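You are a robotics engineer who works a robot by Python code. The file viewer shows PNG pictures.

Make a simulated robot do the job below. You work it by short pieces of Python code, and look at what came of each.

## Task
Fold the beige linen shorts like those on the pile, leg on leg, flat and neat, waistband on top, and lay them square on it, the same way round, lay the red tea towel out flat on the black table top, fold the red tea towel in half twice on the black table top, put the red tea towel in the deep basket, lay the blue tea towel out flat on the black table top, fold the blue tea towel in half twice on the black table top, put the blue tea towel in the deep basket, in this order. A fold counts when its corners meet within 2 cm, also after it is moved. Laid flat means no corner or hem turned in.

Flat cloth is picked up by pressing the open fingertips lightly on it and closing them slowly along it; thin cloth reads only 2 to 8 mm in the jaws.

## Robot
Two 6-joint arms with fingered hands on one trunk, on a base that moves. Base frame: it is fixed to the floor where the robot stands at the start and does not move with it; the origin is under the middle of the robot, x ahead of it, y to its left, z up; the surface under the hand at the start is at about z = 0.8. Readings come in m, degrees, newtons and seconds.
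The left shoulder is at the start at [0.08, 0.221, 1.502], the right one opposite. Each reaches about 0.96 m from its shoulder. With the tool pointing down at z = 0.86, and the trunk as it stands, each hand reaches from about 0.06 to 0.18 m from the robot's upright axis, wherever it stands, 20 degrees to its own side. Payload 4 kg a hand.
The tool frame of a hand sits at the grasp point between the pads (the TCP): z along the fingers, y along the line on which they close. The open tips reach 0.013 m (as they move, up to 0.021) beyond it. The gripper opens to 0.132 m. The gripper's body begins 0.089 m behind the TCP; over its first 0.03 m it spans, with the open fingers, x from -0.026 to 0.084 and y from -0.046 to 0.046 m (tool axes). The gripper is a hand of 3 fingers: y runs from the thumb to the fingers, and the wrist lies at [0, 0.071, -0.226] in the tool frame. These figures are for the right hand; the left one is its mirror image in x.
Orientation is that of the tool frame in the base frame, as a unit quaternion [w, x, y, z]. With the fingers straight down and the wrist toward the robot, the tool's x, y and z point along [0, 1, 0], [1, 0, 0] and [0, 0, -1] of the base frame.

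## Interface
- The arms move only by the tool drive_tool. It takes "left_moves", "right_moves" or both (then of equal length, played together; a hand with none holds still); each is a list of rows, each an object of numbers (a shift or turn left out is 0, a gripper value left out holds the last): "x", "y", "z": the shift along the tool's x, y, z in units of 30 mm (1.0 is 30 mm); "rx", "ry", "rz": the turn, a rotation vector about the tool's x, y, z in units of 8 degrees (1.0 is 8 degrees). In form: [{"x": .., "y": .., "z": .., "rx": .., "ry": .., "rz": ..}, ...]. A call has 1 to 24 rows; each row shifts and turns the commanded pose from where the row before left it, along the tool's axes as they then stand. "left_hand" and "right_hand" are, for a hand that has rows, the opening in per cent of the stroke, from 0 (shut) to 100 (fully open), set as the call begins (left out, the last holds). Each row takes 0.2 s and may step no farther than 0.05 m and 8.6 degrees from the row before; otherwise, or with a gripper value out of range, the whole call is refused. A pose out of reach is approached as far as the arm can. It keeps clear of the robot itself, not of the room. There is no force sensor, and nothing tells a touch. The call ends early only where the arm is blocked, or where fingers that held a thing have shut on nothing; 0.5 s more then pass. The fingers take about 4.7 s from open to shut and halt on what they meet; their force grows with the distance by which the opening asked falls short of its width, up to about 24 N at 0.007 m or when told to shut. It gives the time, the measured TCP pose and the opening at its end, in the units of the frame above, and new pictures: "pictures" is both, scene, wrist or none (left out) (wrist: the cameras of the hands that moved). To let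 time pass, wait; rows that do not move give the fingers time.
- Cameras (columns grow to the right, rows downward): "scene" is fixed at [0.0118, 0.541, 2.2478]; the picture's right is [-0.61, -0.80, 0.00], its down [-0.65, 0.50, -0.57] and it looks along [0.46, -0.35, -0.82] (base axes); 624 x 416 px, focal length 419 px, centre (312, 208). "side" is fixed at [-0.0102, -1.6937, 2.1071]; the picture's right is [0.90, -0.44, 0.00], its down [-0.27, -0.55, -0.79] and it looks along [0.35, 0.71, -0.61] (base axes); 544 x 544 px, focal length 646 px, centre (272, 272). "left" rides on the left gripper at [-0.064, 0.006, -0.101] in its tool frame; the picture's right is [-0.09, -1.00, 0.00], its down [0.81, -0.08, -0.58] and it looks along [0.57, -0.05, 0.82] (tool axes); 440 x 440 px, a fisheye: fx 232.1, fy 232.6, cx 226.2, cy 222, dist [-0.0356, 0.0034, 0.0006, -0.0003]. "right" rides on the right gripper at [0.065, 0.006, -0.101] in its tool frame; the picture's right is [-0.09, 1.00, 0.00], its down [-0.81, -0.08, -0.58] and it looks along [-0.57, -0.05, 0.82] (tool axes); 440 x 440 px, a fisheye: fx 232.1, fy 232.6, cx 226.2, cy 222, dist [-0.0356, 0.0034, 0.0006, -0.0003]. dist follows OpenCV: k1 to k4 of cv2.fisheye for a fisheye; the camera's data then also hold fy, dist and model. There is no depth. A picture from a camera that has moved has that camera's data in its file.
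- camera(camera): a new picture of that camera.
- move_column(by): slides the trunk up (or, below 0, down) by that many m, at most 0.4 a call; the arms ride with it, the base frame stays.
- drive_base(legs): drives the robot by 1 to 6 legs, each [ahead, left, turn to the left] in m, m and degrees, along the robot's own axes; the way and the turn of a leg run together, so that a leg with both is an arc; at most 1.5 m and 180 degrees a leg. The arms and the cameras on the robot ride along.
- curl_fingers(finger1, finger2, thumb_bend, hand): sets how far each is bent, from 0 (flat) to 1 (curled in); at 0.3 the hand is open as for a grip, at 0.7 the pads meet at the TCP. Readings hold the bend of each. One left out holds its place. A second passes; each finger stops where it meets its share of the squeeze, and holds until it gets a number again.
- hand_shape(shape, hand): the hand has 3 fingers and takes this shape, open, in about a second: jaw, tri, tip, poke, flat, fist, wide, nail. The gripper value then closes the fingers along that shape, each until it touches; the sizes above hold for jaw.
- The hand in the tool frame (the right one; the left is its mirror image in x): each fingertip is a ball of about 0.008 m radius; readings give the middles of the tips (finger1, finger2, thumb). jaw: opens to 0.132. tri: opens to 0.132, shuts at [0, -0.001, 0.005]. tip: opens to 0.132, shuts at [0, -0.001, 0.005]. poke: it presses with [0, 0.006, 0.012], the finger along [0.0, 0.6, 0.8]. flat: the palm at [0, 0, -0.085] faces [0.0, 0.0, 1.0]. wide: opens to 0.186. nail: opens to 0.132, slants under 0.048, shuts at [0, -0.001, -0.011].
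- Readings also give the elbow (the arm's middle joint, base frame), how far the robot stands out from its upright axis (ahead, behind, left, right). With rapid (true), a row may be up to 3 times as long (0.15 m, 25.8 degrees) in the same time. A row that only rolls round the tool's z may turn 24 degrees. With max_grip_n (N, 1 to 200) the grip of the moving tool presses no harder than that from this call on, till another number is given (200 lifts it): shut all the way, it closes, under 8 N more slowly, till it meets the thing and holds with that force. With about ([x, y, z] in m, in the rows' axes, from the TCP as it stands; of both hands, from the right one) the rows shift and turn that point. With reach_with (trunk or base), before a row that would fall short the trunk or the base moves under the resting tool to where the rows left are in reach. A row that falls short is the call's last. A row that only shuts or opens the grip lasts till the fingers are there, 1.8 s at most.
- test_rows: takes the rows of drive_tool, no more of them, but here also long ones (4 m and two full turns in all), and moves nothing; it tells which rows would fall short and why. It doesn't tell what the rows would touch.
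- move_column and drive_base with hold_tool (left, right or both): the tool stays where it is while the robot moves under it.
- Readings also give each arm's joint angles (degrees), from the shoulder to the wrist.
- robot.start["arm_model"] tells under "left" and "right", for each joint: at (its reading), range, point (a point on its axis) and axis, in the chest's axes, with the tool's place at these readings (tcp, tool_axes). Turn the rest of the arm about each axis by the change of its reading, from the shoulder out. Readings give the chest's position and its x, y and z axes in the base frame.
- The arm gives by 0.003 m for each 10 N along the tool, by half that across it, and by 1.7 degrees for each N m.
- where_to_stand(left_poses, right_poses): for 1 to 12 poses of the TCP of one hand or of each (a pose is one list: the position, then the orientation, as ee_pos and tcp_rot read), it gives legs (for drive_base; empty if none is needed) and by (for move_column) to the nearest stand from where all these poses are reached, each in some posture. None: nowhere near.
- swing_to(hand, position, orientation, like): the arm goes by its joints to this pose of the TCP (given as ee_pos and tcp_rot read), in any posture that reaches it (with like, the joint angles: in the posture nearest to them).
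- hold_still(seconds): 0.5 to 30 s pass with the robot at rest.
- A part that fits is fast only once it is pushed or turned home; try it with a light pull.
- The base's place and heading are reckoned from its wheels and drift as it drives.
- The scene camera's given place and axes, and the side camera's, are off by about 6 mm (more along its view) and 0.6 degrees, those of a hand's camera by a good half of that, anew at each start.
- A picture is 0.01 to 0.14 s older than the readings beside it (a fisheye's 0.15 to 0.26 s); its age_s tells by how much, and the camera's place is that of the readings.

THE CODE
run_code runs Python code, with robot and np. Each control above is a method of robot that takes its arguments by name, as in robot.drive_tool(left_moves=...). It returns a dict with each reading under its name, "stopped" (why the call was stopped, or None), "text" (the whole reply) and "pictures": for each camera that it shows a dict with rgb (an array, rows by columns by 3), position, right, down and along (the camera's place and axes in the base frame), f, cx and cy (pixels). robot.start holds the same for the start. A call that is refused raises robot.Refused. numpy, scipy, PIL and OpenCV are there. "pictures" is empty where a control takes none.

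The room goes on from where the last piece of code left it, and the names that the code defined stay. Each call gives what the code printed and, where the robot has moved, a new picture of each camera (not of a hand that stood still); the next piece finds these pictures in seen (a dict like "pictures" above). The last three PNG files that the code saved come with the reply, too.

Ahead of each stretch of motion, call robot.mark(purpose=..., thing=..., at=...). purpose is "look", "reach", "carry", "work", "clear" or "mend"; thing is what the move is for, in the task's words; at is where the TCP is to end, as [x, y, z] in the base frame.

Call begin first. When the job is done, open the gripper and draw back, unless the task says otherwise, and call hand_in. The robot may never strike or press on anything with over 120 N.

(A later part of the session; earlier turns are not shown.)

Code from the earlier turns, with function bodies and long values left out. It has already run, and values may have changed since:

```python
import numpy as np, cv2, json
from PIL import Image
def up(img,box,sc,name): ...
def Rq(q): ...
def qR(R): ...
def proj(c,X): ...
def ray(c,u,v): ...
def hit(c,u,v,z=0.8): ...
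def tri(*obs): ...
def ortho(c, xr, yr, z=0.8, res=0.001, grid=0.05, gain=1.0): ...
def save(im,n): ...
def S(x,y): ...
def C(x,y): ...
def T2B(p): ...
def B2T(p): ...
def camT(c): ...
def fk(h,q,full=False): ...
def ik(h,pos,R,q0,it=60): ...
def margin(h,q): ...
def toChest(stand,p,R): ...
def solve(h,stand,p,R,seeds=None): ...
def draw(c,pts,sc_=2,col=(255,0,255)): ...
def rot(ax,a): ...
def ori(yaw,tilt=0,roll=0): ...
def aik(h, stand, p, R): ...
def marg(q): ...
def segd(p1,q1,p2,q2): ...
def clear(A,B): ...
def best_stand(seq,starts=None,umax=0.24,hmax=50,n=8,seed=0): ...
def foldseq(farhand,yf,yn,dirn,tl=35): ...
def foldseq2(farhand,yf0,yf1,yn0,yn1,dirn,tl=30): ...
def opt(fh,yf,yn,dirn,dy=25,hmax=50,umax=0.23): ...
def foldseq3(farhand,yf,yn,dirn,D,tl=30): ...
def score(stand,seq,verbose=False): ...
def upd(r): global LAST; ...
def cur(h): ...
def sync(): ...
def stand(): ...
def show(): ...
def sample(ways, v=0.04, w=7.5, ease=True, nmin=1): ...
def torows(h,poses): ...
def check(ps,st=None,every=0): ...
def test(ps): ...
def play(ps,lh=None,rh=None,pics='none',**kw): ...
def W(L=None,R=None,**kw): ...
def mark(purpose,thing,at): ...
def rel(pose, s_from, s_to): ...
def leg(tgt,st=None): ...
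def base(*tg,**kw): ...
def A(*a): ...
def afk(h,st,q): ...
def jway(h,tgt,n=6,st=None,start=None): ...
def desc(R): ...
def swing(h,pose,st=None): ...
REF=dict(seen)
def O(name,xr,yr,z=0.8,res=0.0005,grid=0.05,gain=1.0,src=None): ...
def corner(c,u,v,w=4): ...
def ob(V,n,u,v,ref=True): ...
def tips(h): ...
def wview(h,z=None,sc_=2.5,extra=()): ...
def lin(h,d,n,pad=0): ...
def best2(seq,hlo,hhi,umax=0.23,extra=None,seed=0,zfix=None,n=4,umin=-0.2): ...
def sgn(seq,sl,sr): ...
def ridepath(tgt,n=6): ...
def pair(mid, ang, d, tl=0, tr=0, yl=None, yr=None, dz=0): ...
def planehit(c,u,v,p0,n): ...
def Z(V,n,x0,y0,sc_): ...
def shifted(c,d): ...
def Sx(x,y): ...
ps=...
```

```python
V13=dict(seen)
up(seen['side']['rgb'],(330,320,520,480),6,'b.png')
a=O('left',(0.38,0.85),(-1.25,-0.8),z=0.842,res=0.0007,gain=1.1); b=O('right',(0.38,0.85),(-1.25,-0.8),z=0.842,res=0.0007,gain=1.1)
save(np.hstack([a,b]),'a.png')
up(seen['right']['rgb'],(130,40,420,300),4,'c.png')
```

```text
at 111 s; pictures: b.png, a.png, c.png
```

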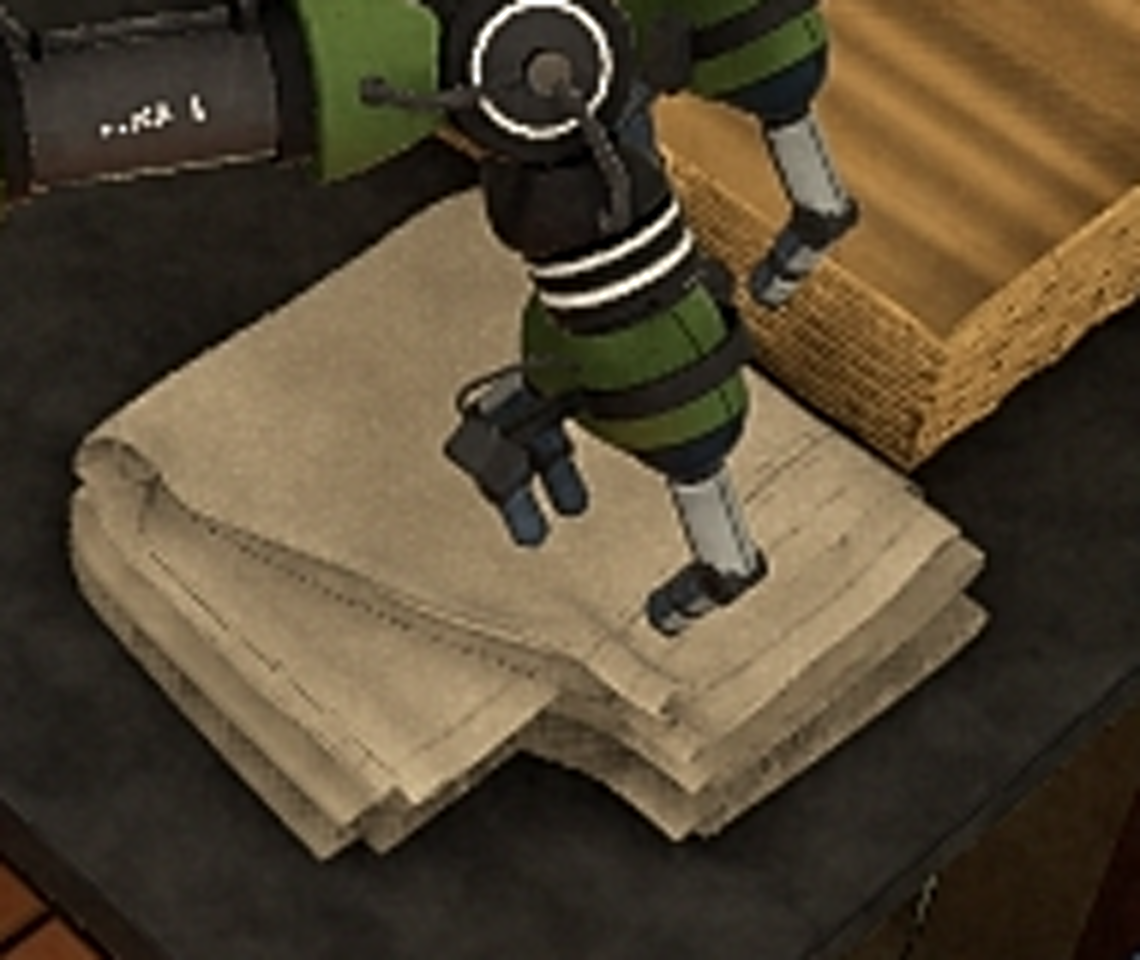

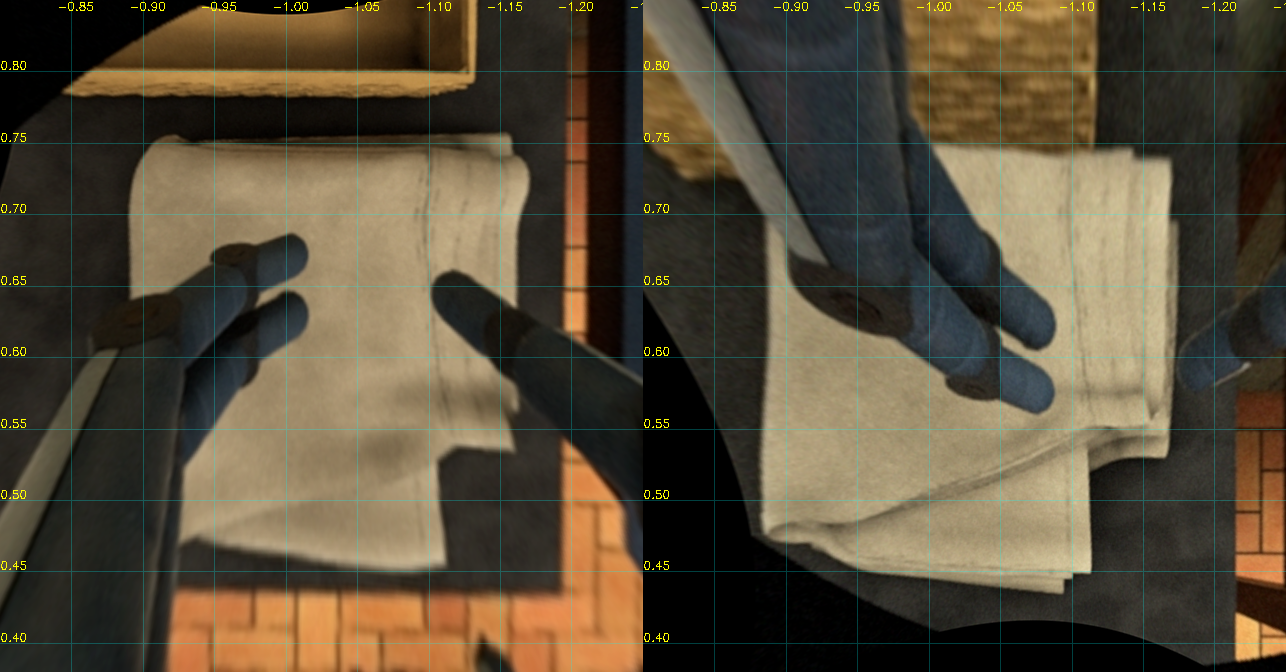

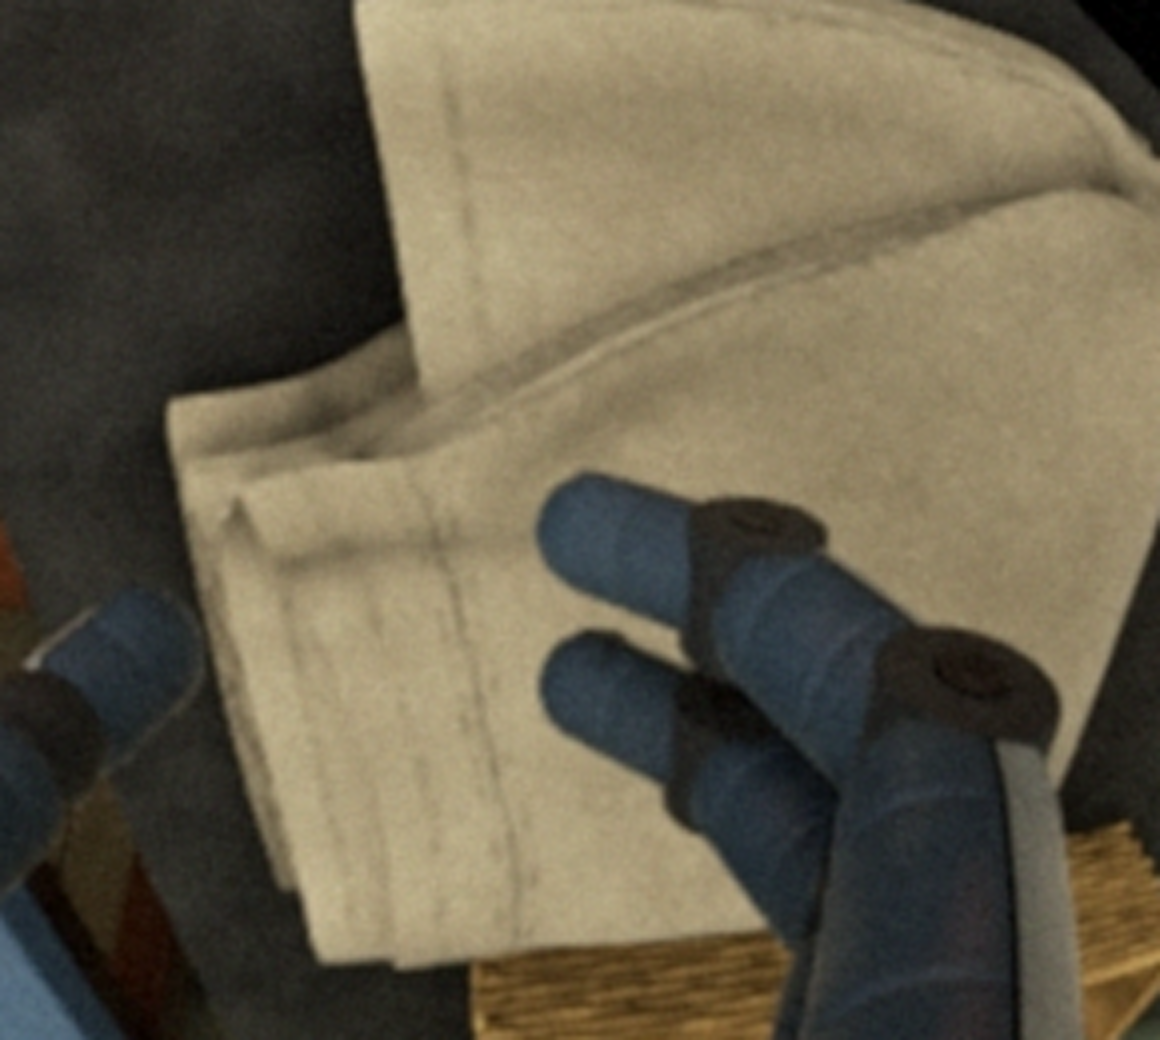

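```python
Rx=Z(V13,'right',130,40,4); sdT=camT(V13['side'])
def Sx(x,y): return (shifted(sdT,(0.008,-0.005,0)),330+(x+.5)/6-.5,320+(y+.5)/6-.5)
print('pile',tri(Sx(693,795),Rx(170,400)))
print('top',tri(Sx(662,713),Rx(238,497)))
print('low',tri(Sx(695,762),Rx(187,462)))
# average several side pictures for less grain
def avg(name,n=6):
    ims=[robot.camera(camera=name)['pictures'][name] for i in range(n)]
    c=dict(ims[-1]); c['rgb']=np.mean([i['rgb'].astype(float) for i in ims],0).astype(np.uint8); return c
up(V13['right']['rgb'],(200,5,320,110),9,'a.png')
up(V13['side']['rgb'],(365,420,465,470),12,'b.png')
```

```text
pile (array([ 0.53736758, -1.16993976,  0.83832068]), [0.0065, 0.0065])
top (array([ 0.5454261 , -1.14978431,  0.86604537]), [0.0002, 0.0002])
low (array([ 0.54691629, -1.16510876,  0.84744887]), [0.0035, 0.0035])
at 111 s; pictures: a.png, b.png
```

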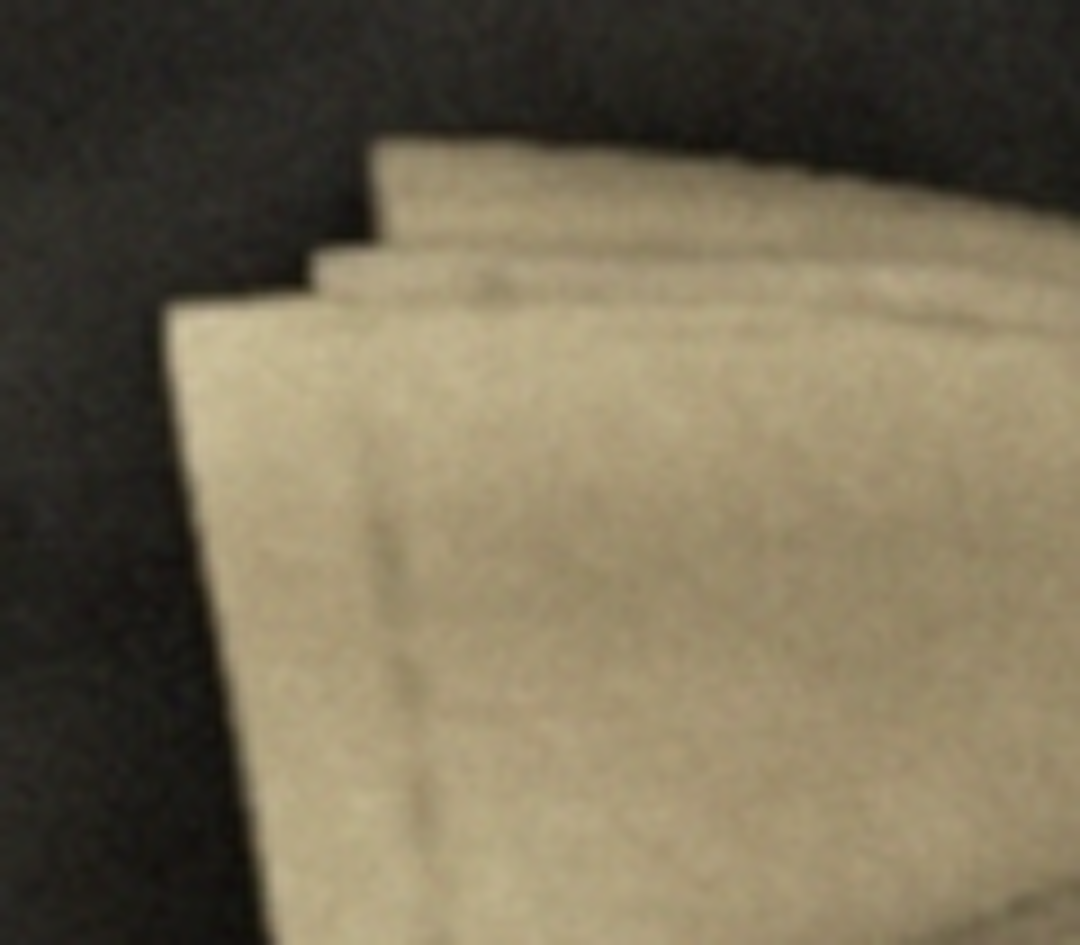

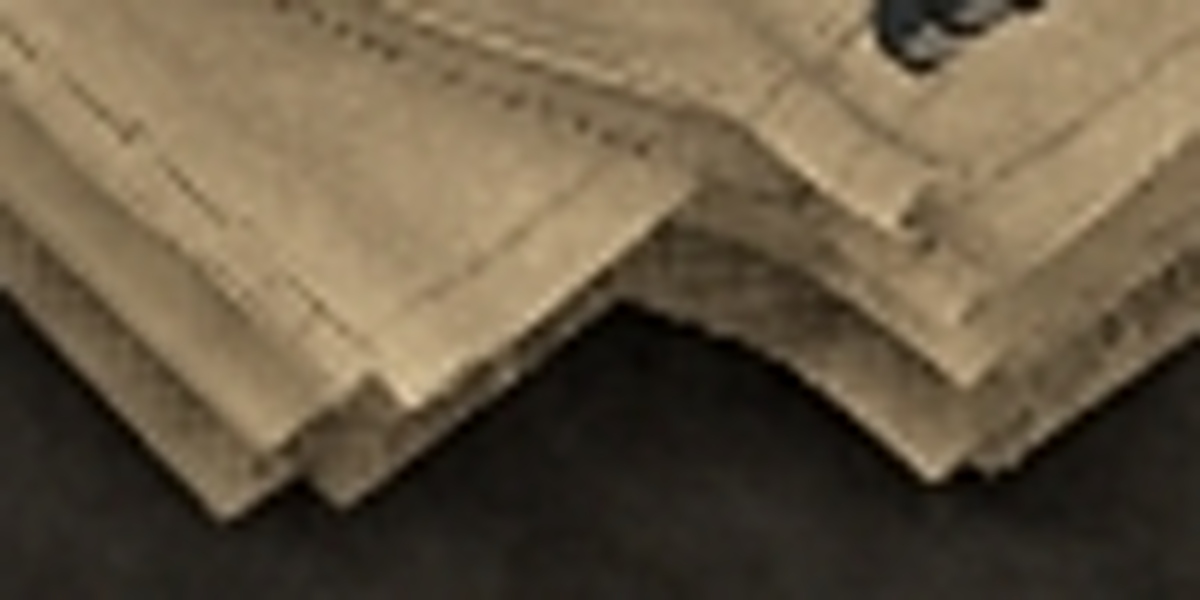

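```python
up(REF['left']['rgb'],(100,50,330,280),4.6,'a.png')
c1=avg('scene',4); c2=avg('side',1)
up(c1['rgb'],(205,295,320,380),9,'b.png')
up(REF['side']['rgb'],(105,175,180,240),14,'c.png')
```

```text
at 111 s; pictures: a.png, b.png, c.png
```

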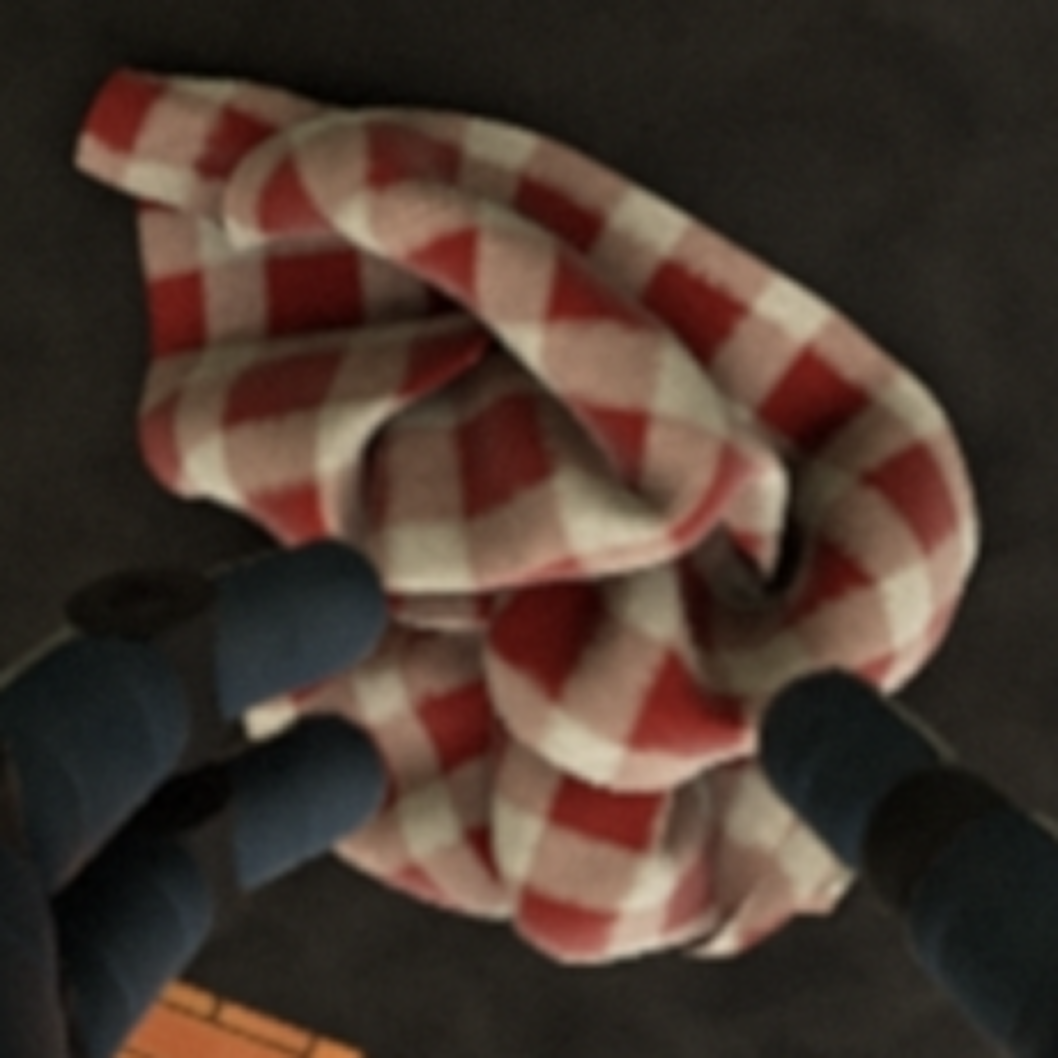

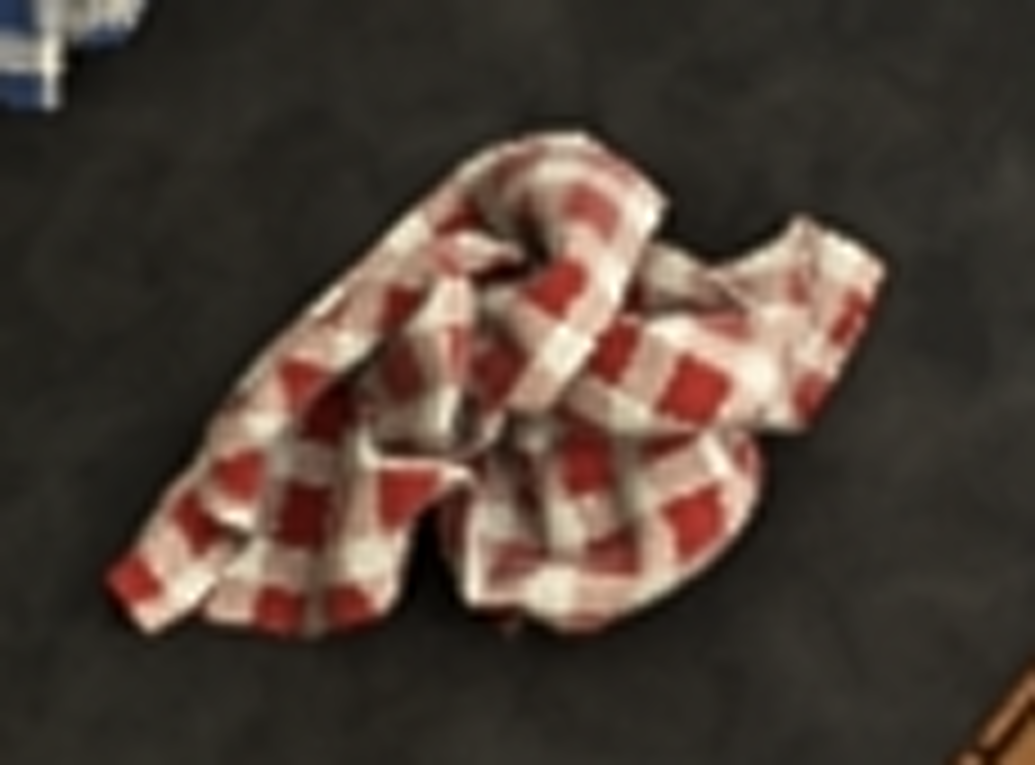

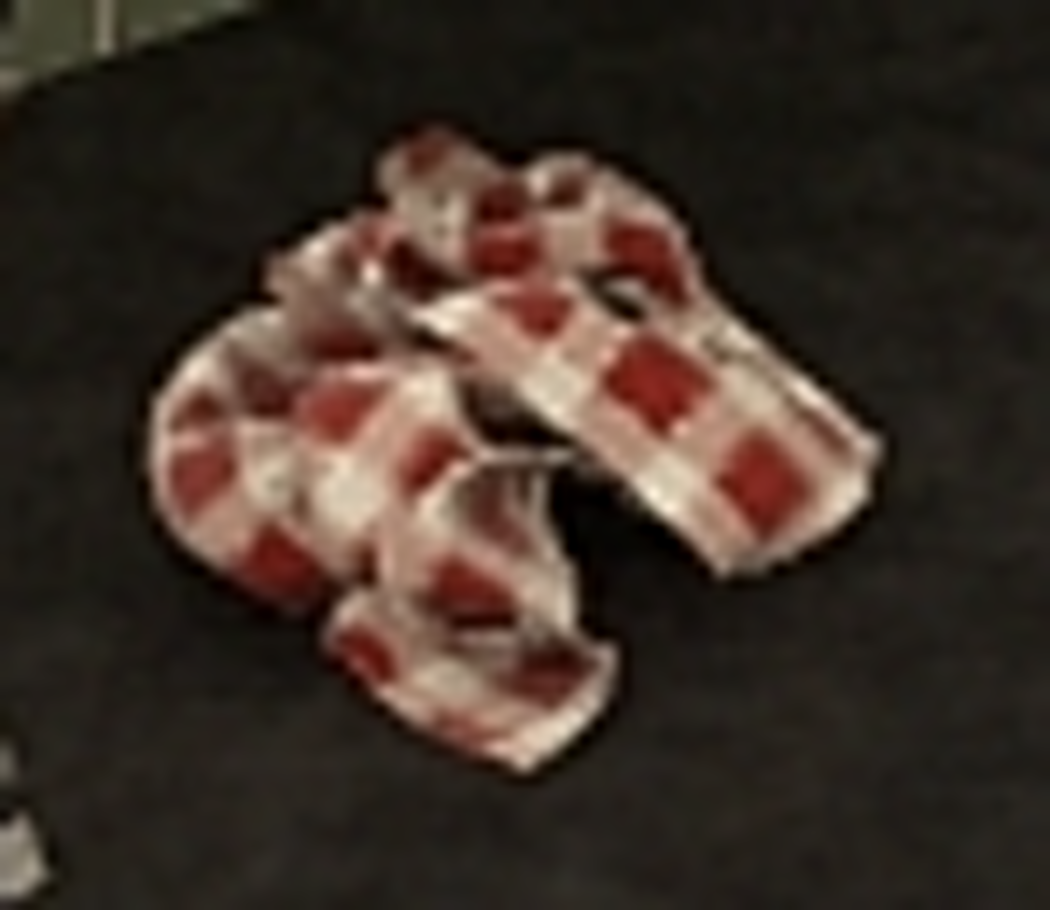

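```python
S4=(0.08,-0.03,18,1.502); ridepath(S4)
```

```text
[0.2, -0.57, -53.9, 1.5] [[0.7, -1.04, 0.94], [0.54, -1.12, 0.94]]
[0.23, -0.48, -41.92, 1.5] [[0.816, -0.833, 0.94], [0.676, -0.944, 0.94]]
[0.24, -0.38, -29.93, 1.5] [[0.885, -0.606, 0.94], [0.772, -0.744, 0.94]]
[0.23, -0.28, -17.95, 1.5] [[0.907, -0.369, 0.94], [0.824, -0.528, 0.94]]
[0.2, -0.19, -5.97, 1.5] [[0.879, -0.134, 0.94], [0.831, -0.306, 0.94]]
[0.15, -0.1, 6.02, 1.5] [[0.802, 0.091, 0.94], [0.791, -0.088, 0.94]]
[0.08, -0.03, 18.0, 1.5] [[0.681, 0.295, 0.94], [0.707, 0.118, 0.94]]
at 111 s; pictures: none, as the robot has not moved
```

```python
mark('reach','red tea towel',(0.68,0.295,0.94))
base(S4); show()
```

```text
legs [[-0.3046, 0.5081, 71.9]] -> [0.082, -0.027, 15.4, 1.502]
t 114.5 stand [0.082, -0.027, 15.4, 1.502]
left [0.6986, 0.2726, 0.9397] (160.6, -8.0, 0.0) cmd-meas [0.0, 0.0, 0.0] w 0.0445 bend [0.57, 0.56, 0.57] q [-4.3, 19.9, 0.0, 75.3, 27.8, -54.6, 141.4]
right [0.7176, 0.0939, 0.9385] (157.2, 0.3, -6.1) cmd-meas [0.0, 0.0, 0.0] w 0.0438 bend [0.57, 0.57, 0.57] q [-21.4, 23.0, 0.0, 72.2, -32.9, -71.1, -113.9]
at 115 s; pictures: scene, right, left, side
```

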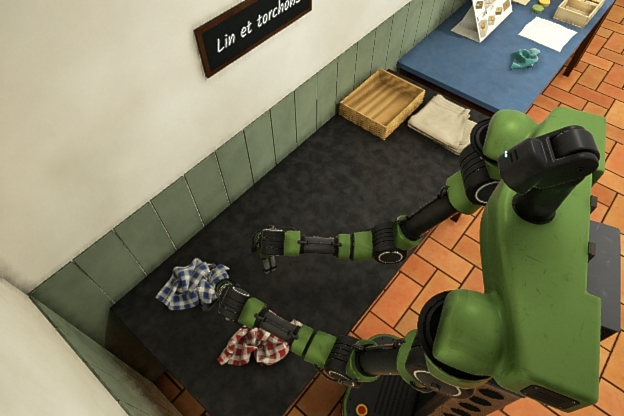

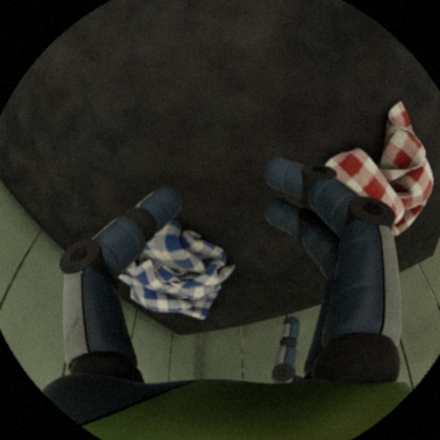

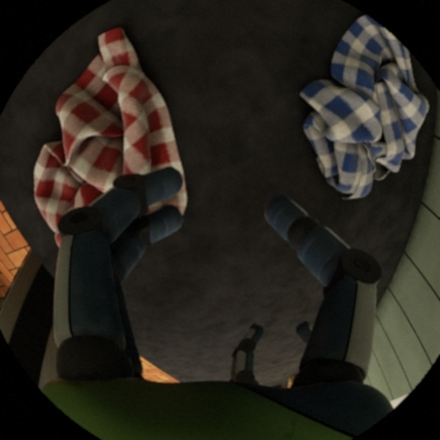

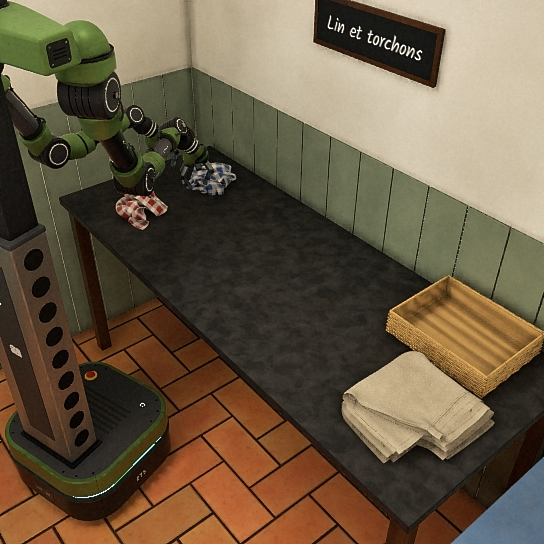

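```python
V14=dict(seen)
def upg(img,box,sc,name,g=1.3):
    x0,y0,x1,y1=box
    im=cv2.resize(img[y0:y1,x0:x1],None,fx=sc,fy=sc,interpolation=cv2.INTER_CUBIC)
    Image.fromarray(np.clip(im.astype(float)*g,0,255).astype(np.uint8)).save(name)
upg(seen['left']['rgb'],(20,15,200,255),4.5,'a.png',1.5)
upg(seen['right']['rgb'],(315,90,440,245),7,'b.png')
a=O('left',(0.4,0.72),(0.1,0.52),z=0.82,res=0.0006,gain=1.4); b=O('left',(0.4,0.72),(0.1,0.52),z=0.82,res=0.0006,gain=1.2,src=REF)
save(np.hstack([a,b]),'c.png')
```

```text
at 115 s; pictures: a.png, b.png, c.png
```

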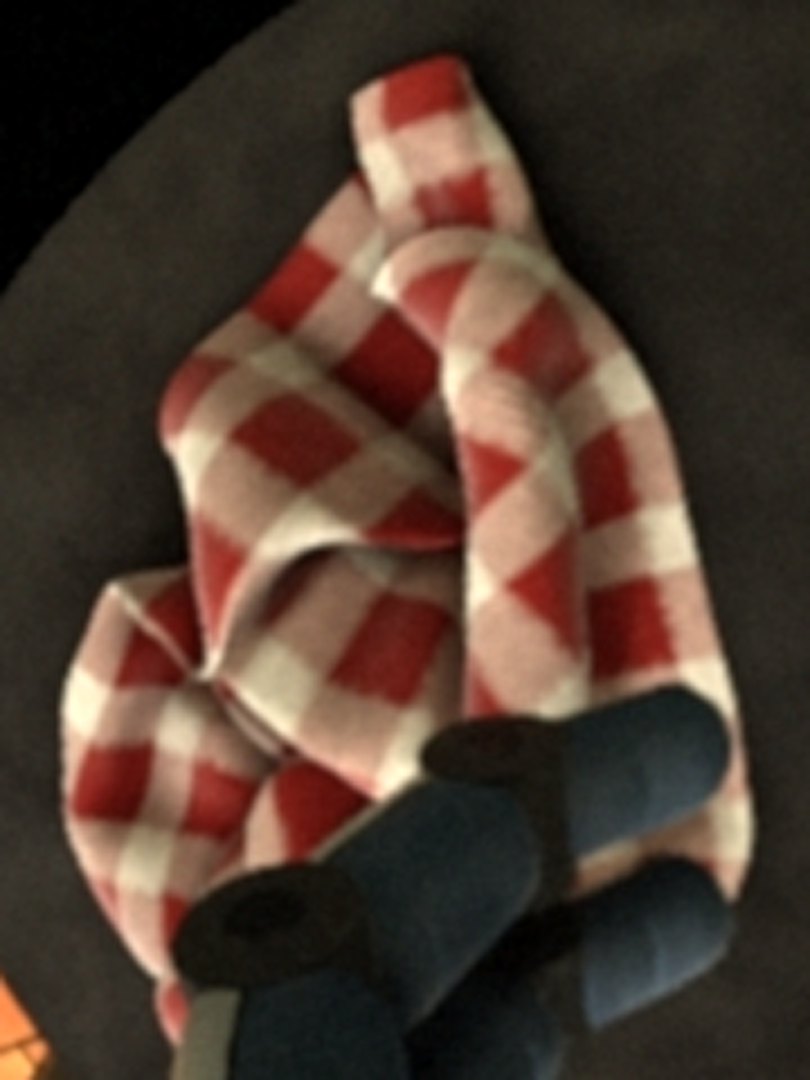

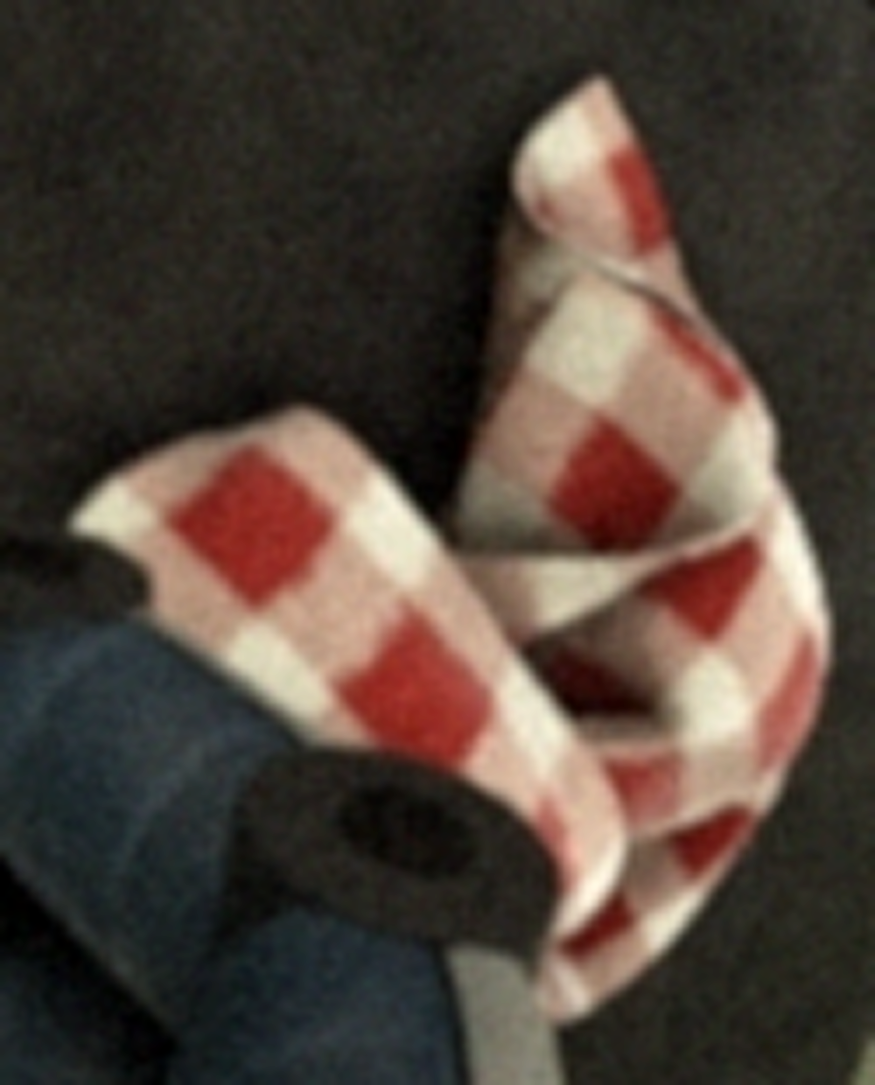

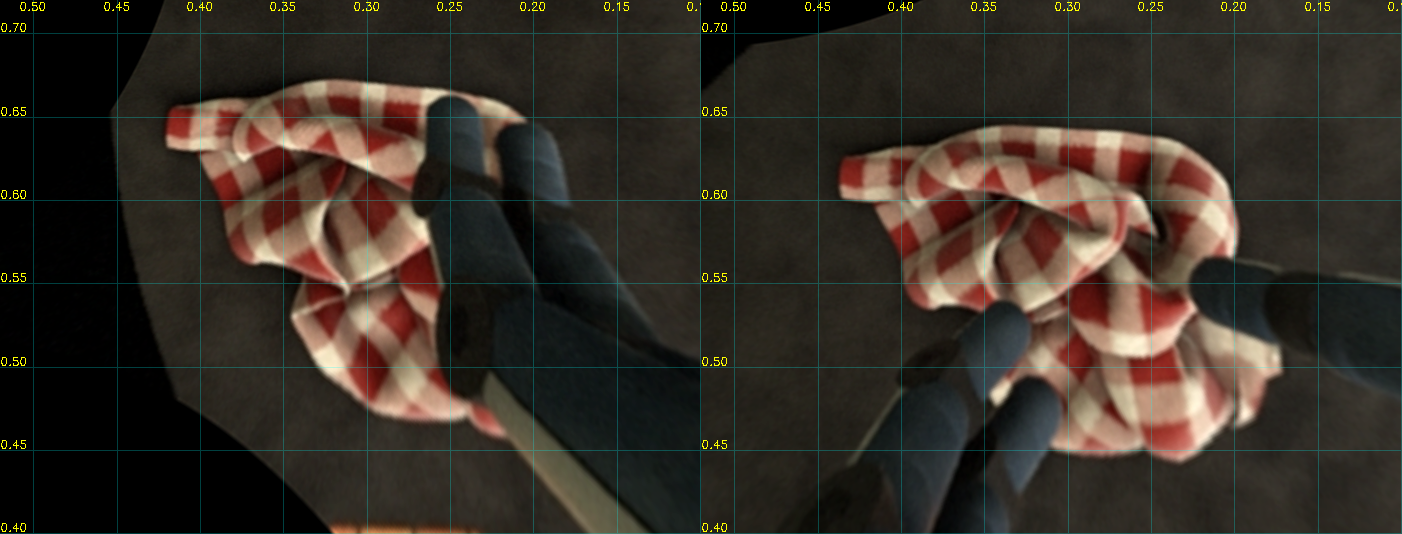

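```python
wl=[(A(0.645,0.395,0.90),ori(168))]; wr=[(A(0.51,0.135,0.90),ori(140))]
ps=W(wl,wr,v=0.035); m=check(ps,every=3)
mark('reach','red tea towel',(0.50,0.15,0.82))
if m[0]>3 and m[1]>0: play(ps,lh=40,rh=40,pics='wrist'); show()
```

```text
0 {'left': [-3.0, 20.0, 74.0, 27.0, -55.0, 141.0], 'right': [-23.0, 22.0, 72.0, -33.0, -72.0, -112.0]} 0.091
3 {'left': [2.0, 20.0, 72.0, 27.0, -56.0, 139.0], 'right': [-33.0, 16.0, 79.0, -38.0, -85.0, -99.0]} 0.074
6 {'left': [7.0, 21.0, 68.0, 26.0, -58.0, 137.0], 'right': [-43.0, 13.0, 81.0, -40.0, -97.0, -86.0]} 0.049
7 {'left': [8.0, 21.0, 68.0, 26.0, -58.0, 137.0], 'right': [-44.0, 12.0, 80.0, -39.0, -98.0, -85.0]} 0.046
rows 8 margin (16.9, 'right', 7, [-44.0, 12.0, 80.0, -39.0, -98.0, -85.0]) clear (0.046, 7) jump 5 minj4 68
t 116.7 stand [0.082, -0.027, 15.4, 1.502]
left [0.6438, 0.3968, 0.9002] (168.0, -0.1, 0.2) cmd-meas [1.2, -1.8, -0.2] w 0.0523 bend [0.54, 0.54, 0.54] q [7.7, 21.2, 0.0, 68.6, 26.1, -58.1, 137.1]
right [0.5083, 0.1364, 0.9002] (140.1, -0.2, 0.1) cmd-meas [1.7, -1.4, -0.2] w 0.0525 bend [0.54, 0.54, 0.54] q [-44.2, 12.4, 0.0, 81.1, -40.1, -98.9, -84.8]
at 117 s; pictures: scene, right, left, side
```

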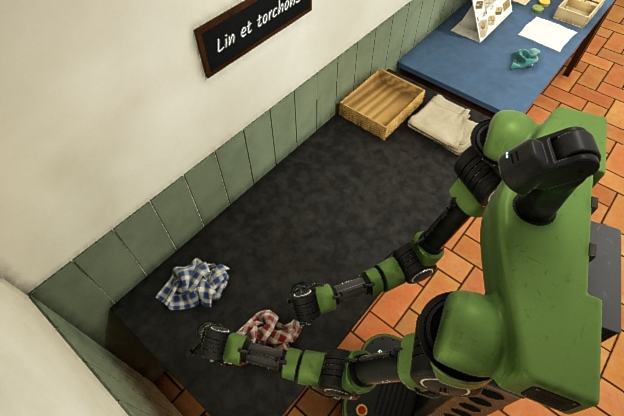

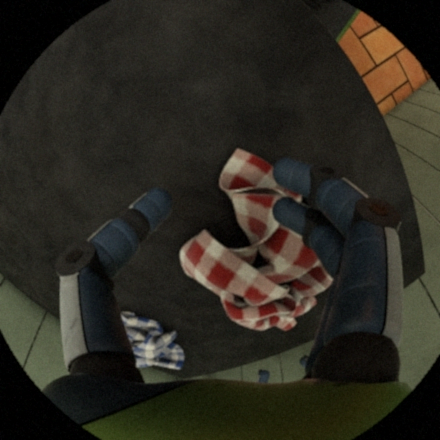

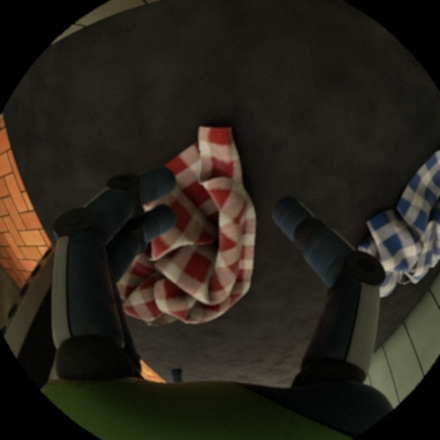

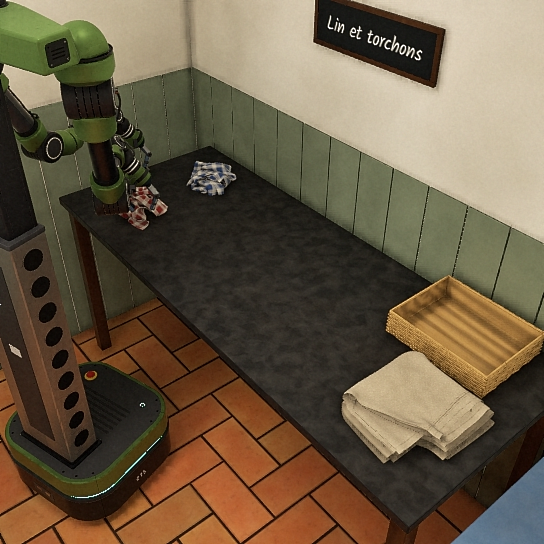

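```python
V15=dict(seen)
upg(seen['left']['rgb'],(60,110,320,390),3.8,'a.png',1.5)
upg(seen['right']['rgb'],(100,110,360,390),3.8,'b.png',1.2)
```

```text
at 117 s; pictures: a.png, b.png
```

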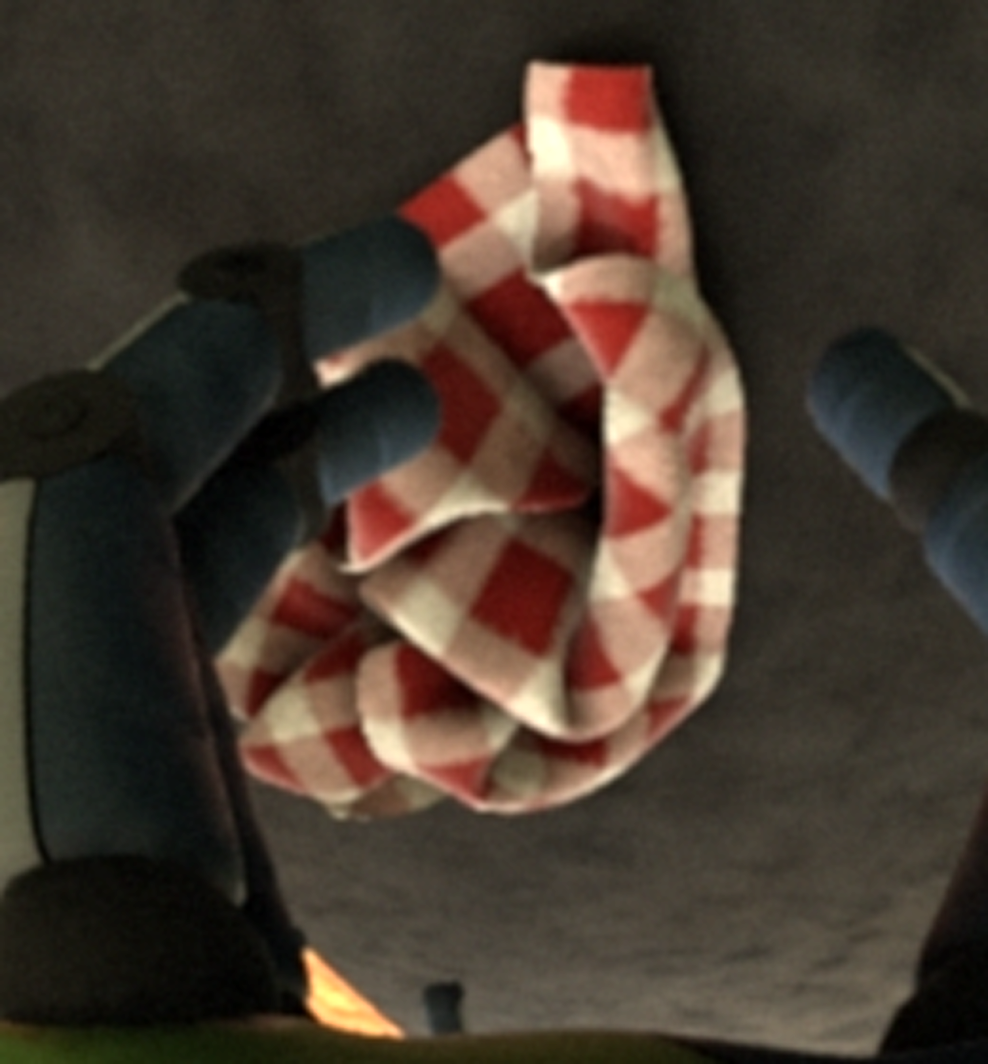

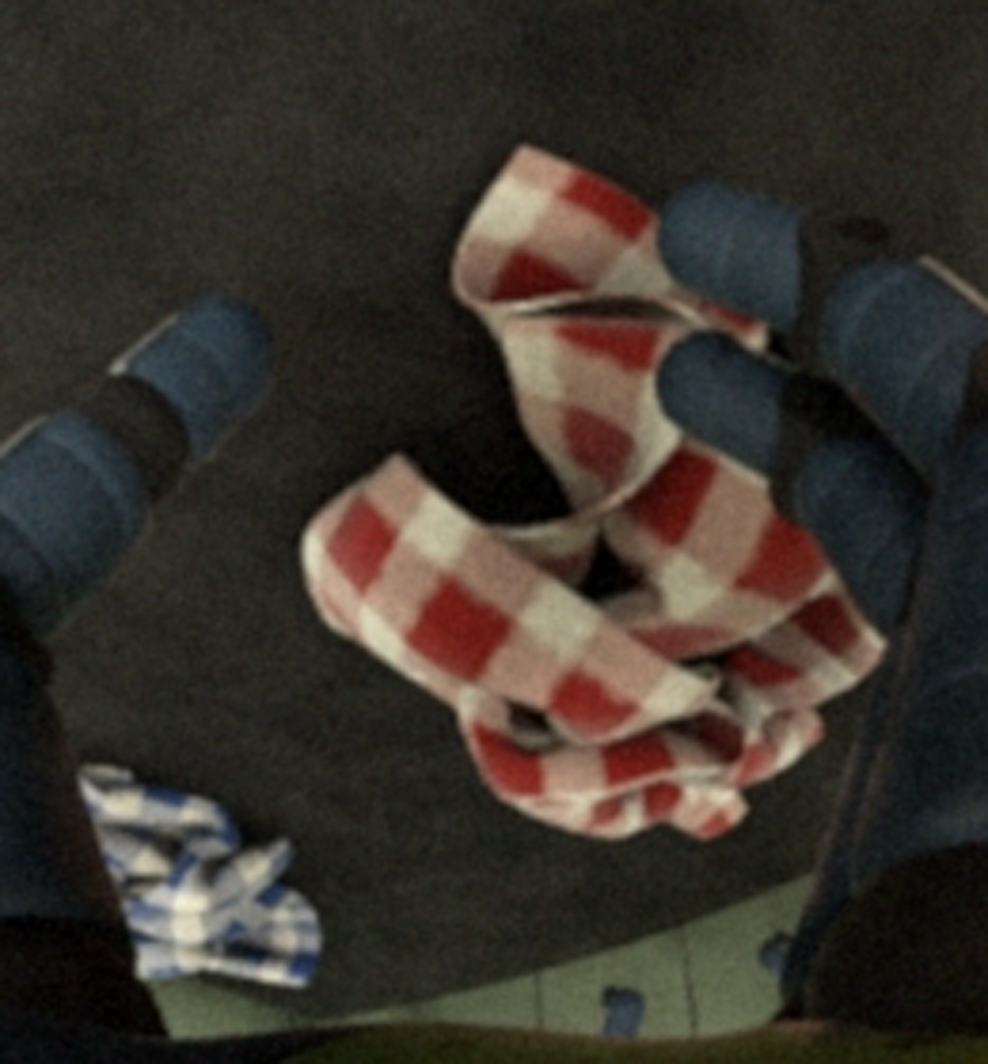

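```python
R14=Z(V14,'right',315,90,7); R15=Z(V15,'right',100,110,3.8); L14=Z(V14,'left',20,15,4.5); L15=Z(V15,'left',60,110,3.8)
print('R tip',tri(R14(600,75),R15(525,145)))
print('R curl',tri(R14(520,185),R15(455,280)))
print('R end',tri(R14(745,395),R15(765,330)))
print('R other',tri(R14(305,405),R15(400,455)))
print('L tip',tri(L14(462,58),L15(650,65)))
print('L tip2',tri(L14(352,100),L15(530,62)))
print('L knee',tri(L14(375,290),L15(535,275)))
a=O('right',(0.43,0.62),(0.08,0.28),z=0.812,res=0.0004,grid=0.02,gain=1.2); b=O('left',(0.56,0.75),(0.3,0.5),z=0.82,res=0.0004,grid=0.02,gain=1.4)
save(np.hstack([a[:474],b[:474]]),'c.png')
```

```text
R tip (array([0.49859478, 0.14059988, 0.79554382]), [0.0009, 0.0009])
R curl (array([0.53177636, 0.14962942, 0.80863023]), [0.0012, 0.0012])
R end (array([0.48341988, 0.20620064, 0.81663132]), [0.004, 0.004])
R other (array([0.58291866, 0.17743177, 0.80432061]), [0.0009, 0.0009])
L tip (array([0.65223998, 0.42106474, 0.80448322]), [0.0011, 0.0011])
L tip2 (array([0.62543418, 0.42488178, 0.80246991]), [0.001, 0.001])
L knee (array([0.61941545, 0.37488156, 0.81018621]), [0.0012, 0.0012])
at 117 s; pictures: c.png
```

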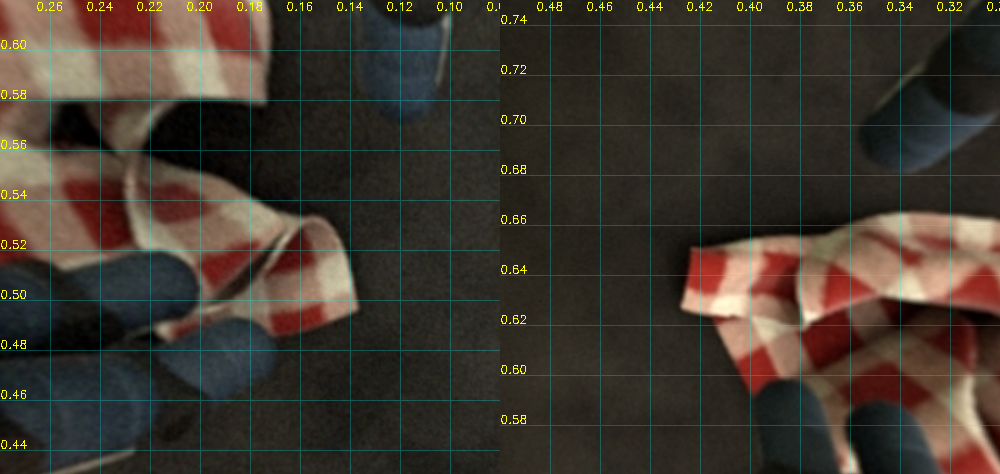

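```python
wl=[(A(0.640,0.410,0.85),ori(175)),(A(0.640,0.412,0.813),ori(176))]; wr=[(A(0.513,0.153,0.85),ori(162)),(A(0.513,0.157,0.813),ori(166))]
ps=W(wl,wr,v=0.015); m=check(ps)
if m[0]>3 and m[1]>0: play(ps,lh=28,rh=34,pics='wrist'); show()
```

```text
rows 8 margin (19.2, 'right', 0, [-44.0, 12.0, 79.0, -40.0, -96.0, -86.0]) clear (0.047, 0) jump 6 minj4 46
t 118.8 stand [0.082, -0.027, 15.4, 1.502]
left [0.6389, 0.4137, 0.8142] (175.8, -0.1, 0.4) cmd-meas [1.1, -1.7, -1.2] w 0.0371 bend [0.59, 0.59, 0.59] q [8.8, 25.9, 0.0, 46.3, 29.4, -39.6, 134.0]
right [0.5114, 0.1581, 0.8146] (165.8, -0.2, -0.0) cmd-meas [1.6, -1.1, -1.6] w 0.0434 bend [0.57, 0.56, 0.57] q [-45.0, 13.2, 0.0, 65.3, -41.0, -71.3, -94.1]
at 119 s; pictures: scene, right, left, side
```

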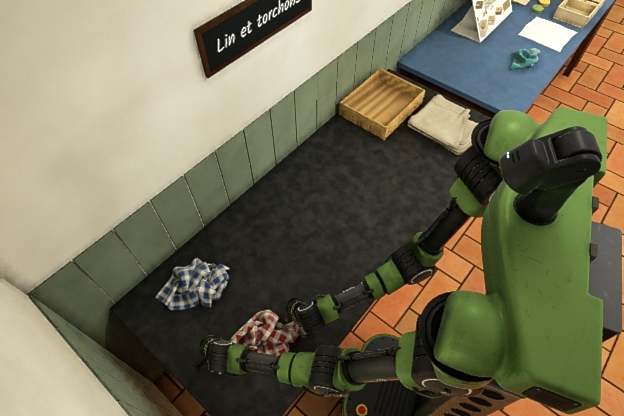

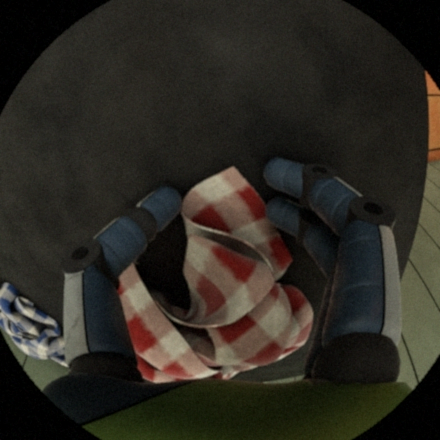

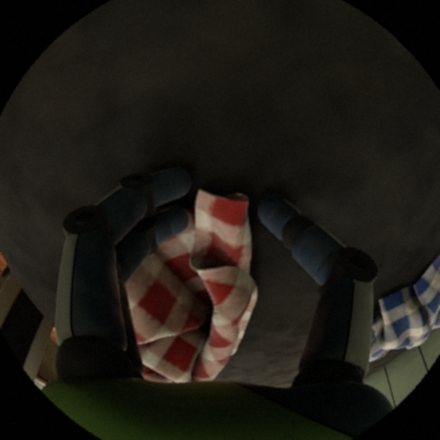

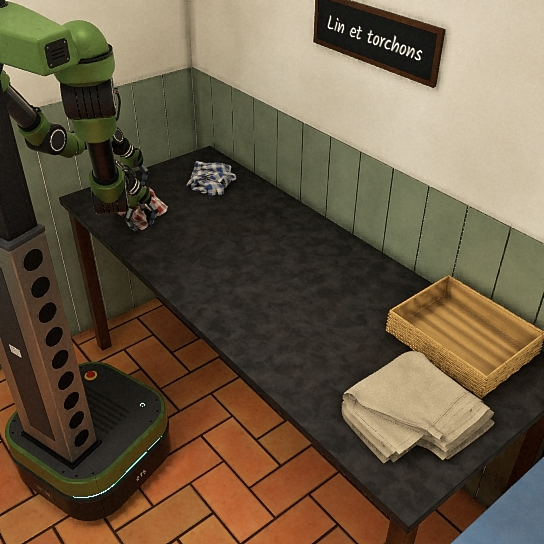

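```python
upg(seen['left']['rgb'],(130,150,320,330),5,'a.png',1.6)
upg(seen['right']['rgb'],(140,140,330,340),5,'b.png',1.2)
mark('work','red tea towel',(0.64,0.405,0.815))
ps={'left':lin('left',A(0,-0.007,0.0005),2,7),'right':lin('right',A(0,0,0.0005),2,7)}
play(ps,lh=0,rh=0,pics='wrist'); show()
```

```text
t 121.3 stand [0.081, -0.027, 15.4, 1.502]
left [0.6387, 0.407, 0.8159] (175.8, -0.1, 0.4) cmd-meas [1.3, -2.0, -2.4] w 0.0 bend [0.71, 0.69, 0.7] q [8.2, 25.1, 0.0, 47.9, 28.6, -39.9, 135.4]
right [0.5122, 0.1583, 0.816] (165.8, -0.2, -0.1) cmd-meas [0.8, -1.3, -2.5] w 0.0 bend [0.71, 0.7, 0.7] q [-44.9, 13.2, 0.0, 65.5, -41.2, -71.4, -94.2]
at 121 s; pictures: scene, right, left, side, a.png, b.png
```

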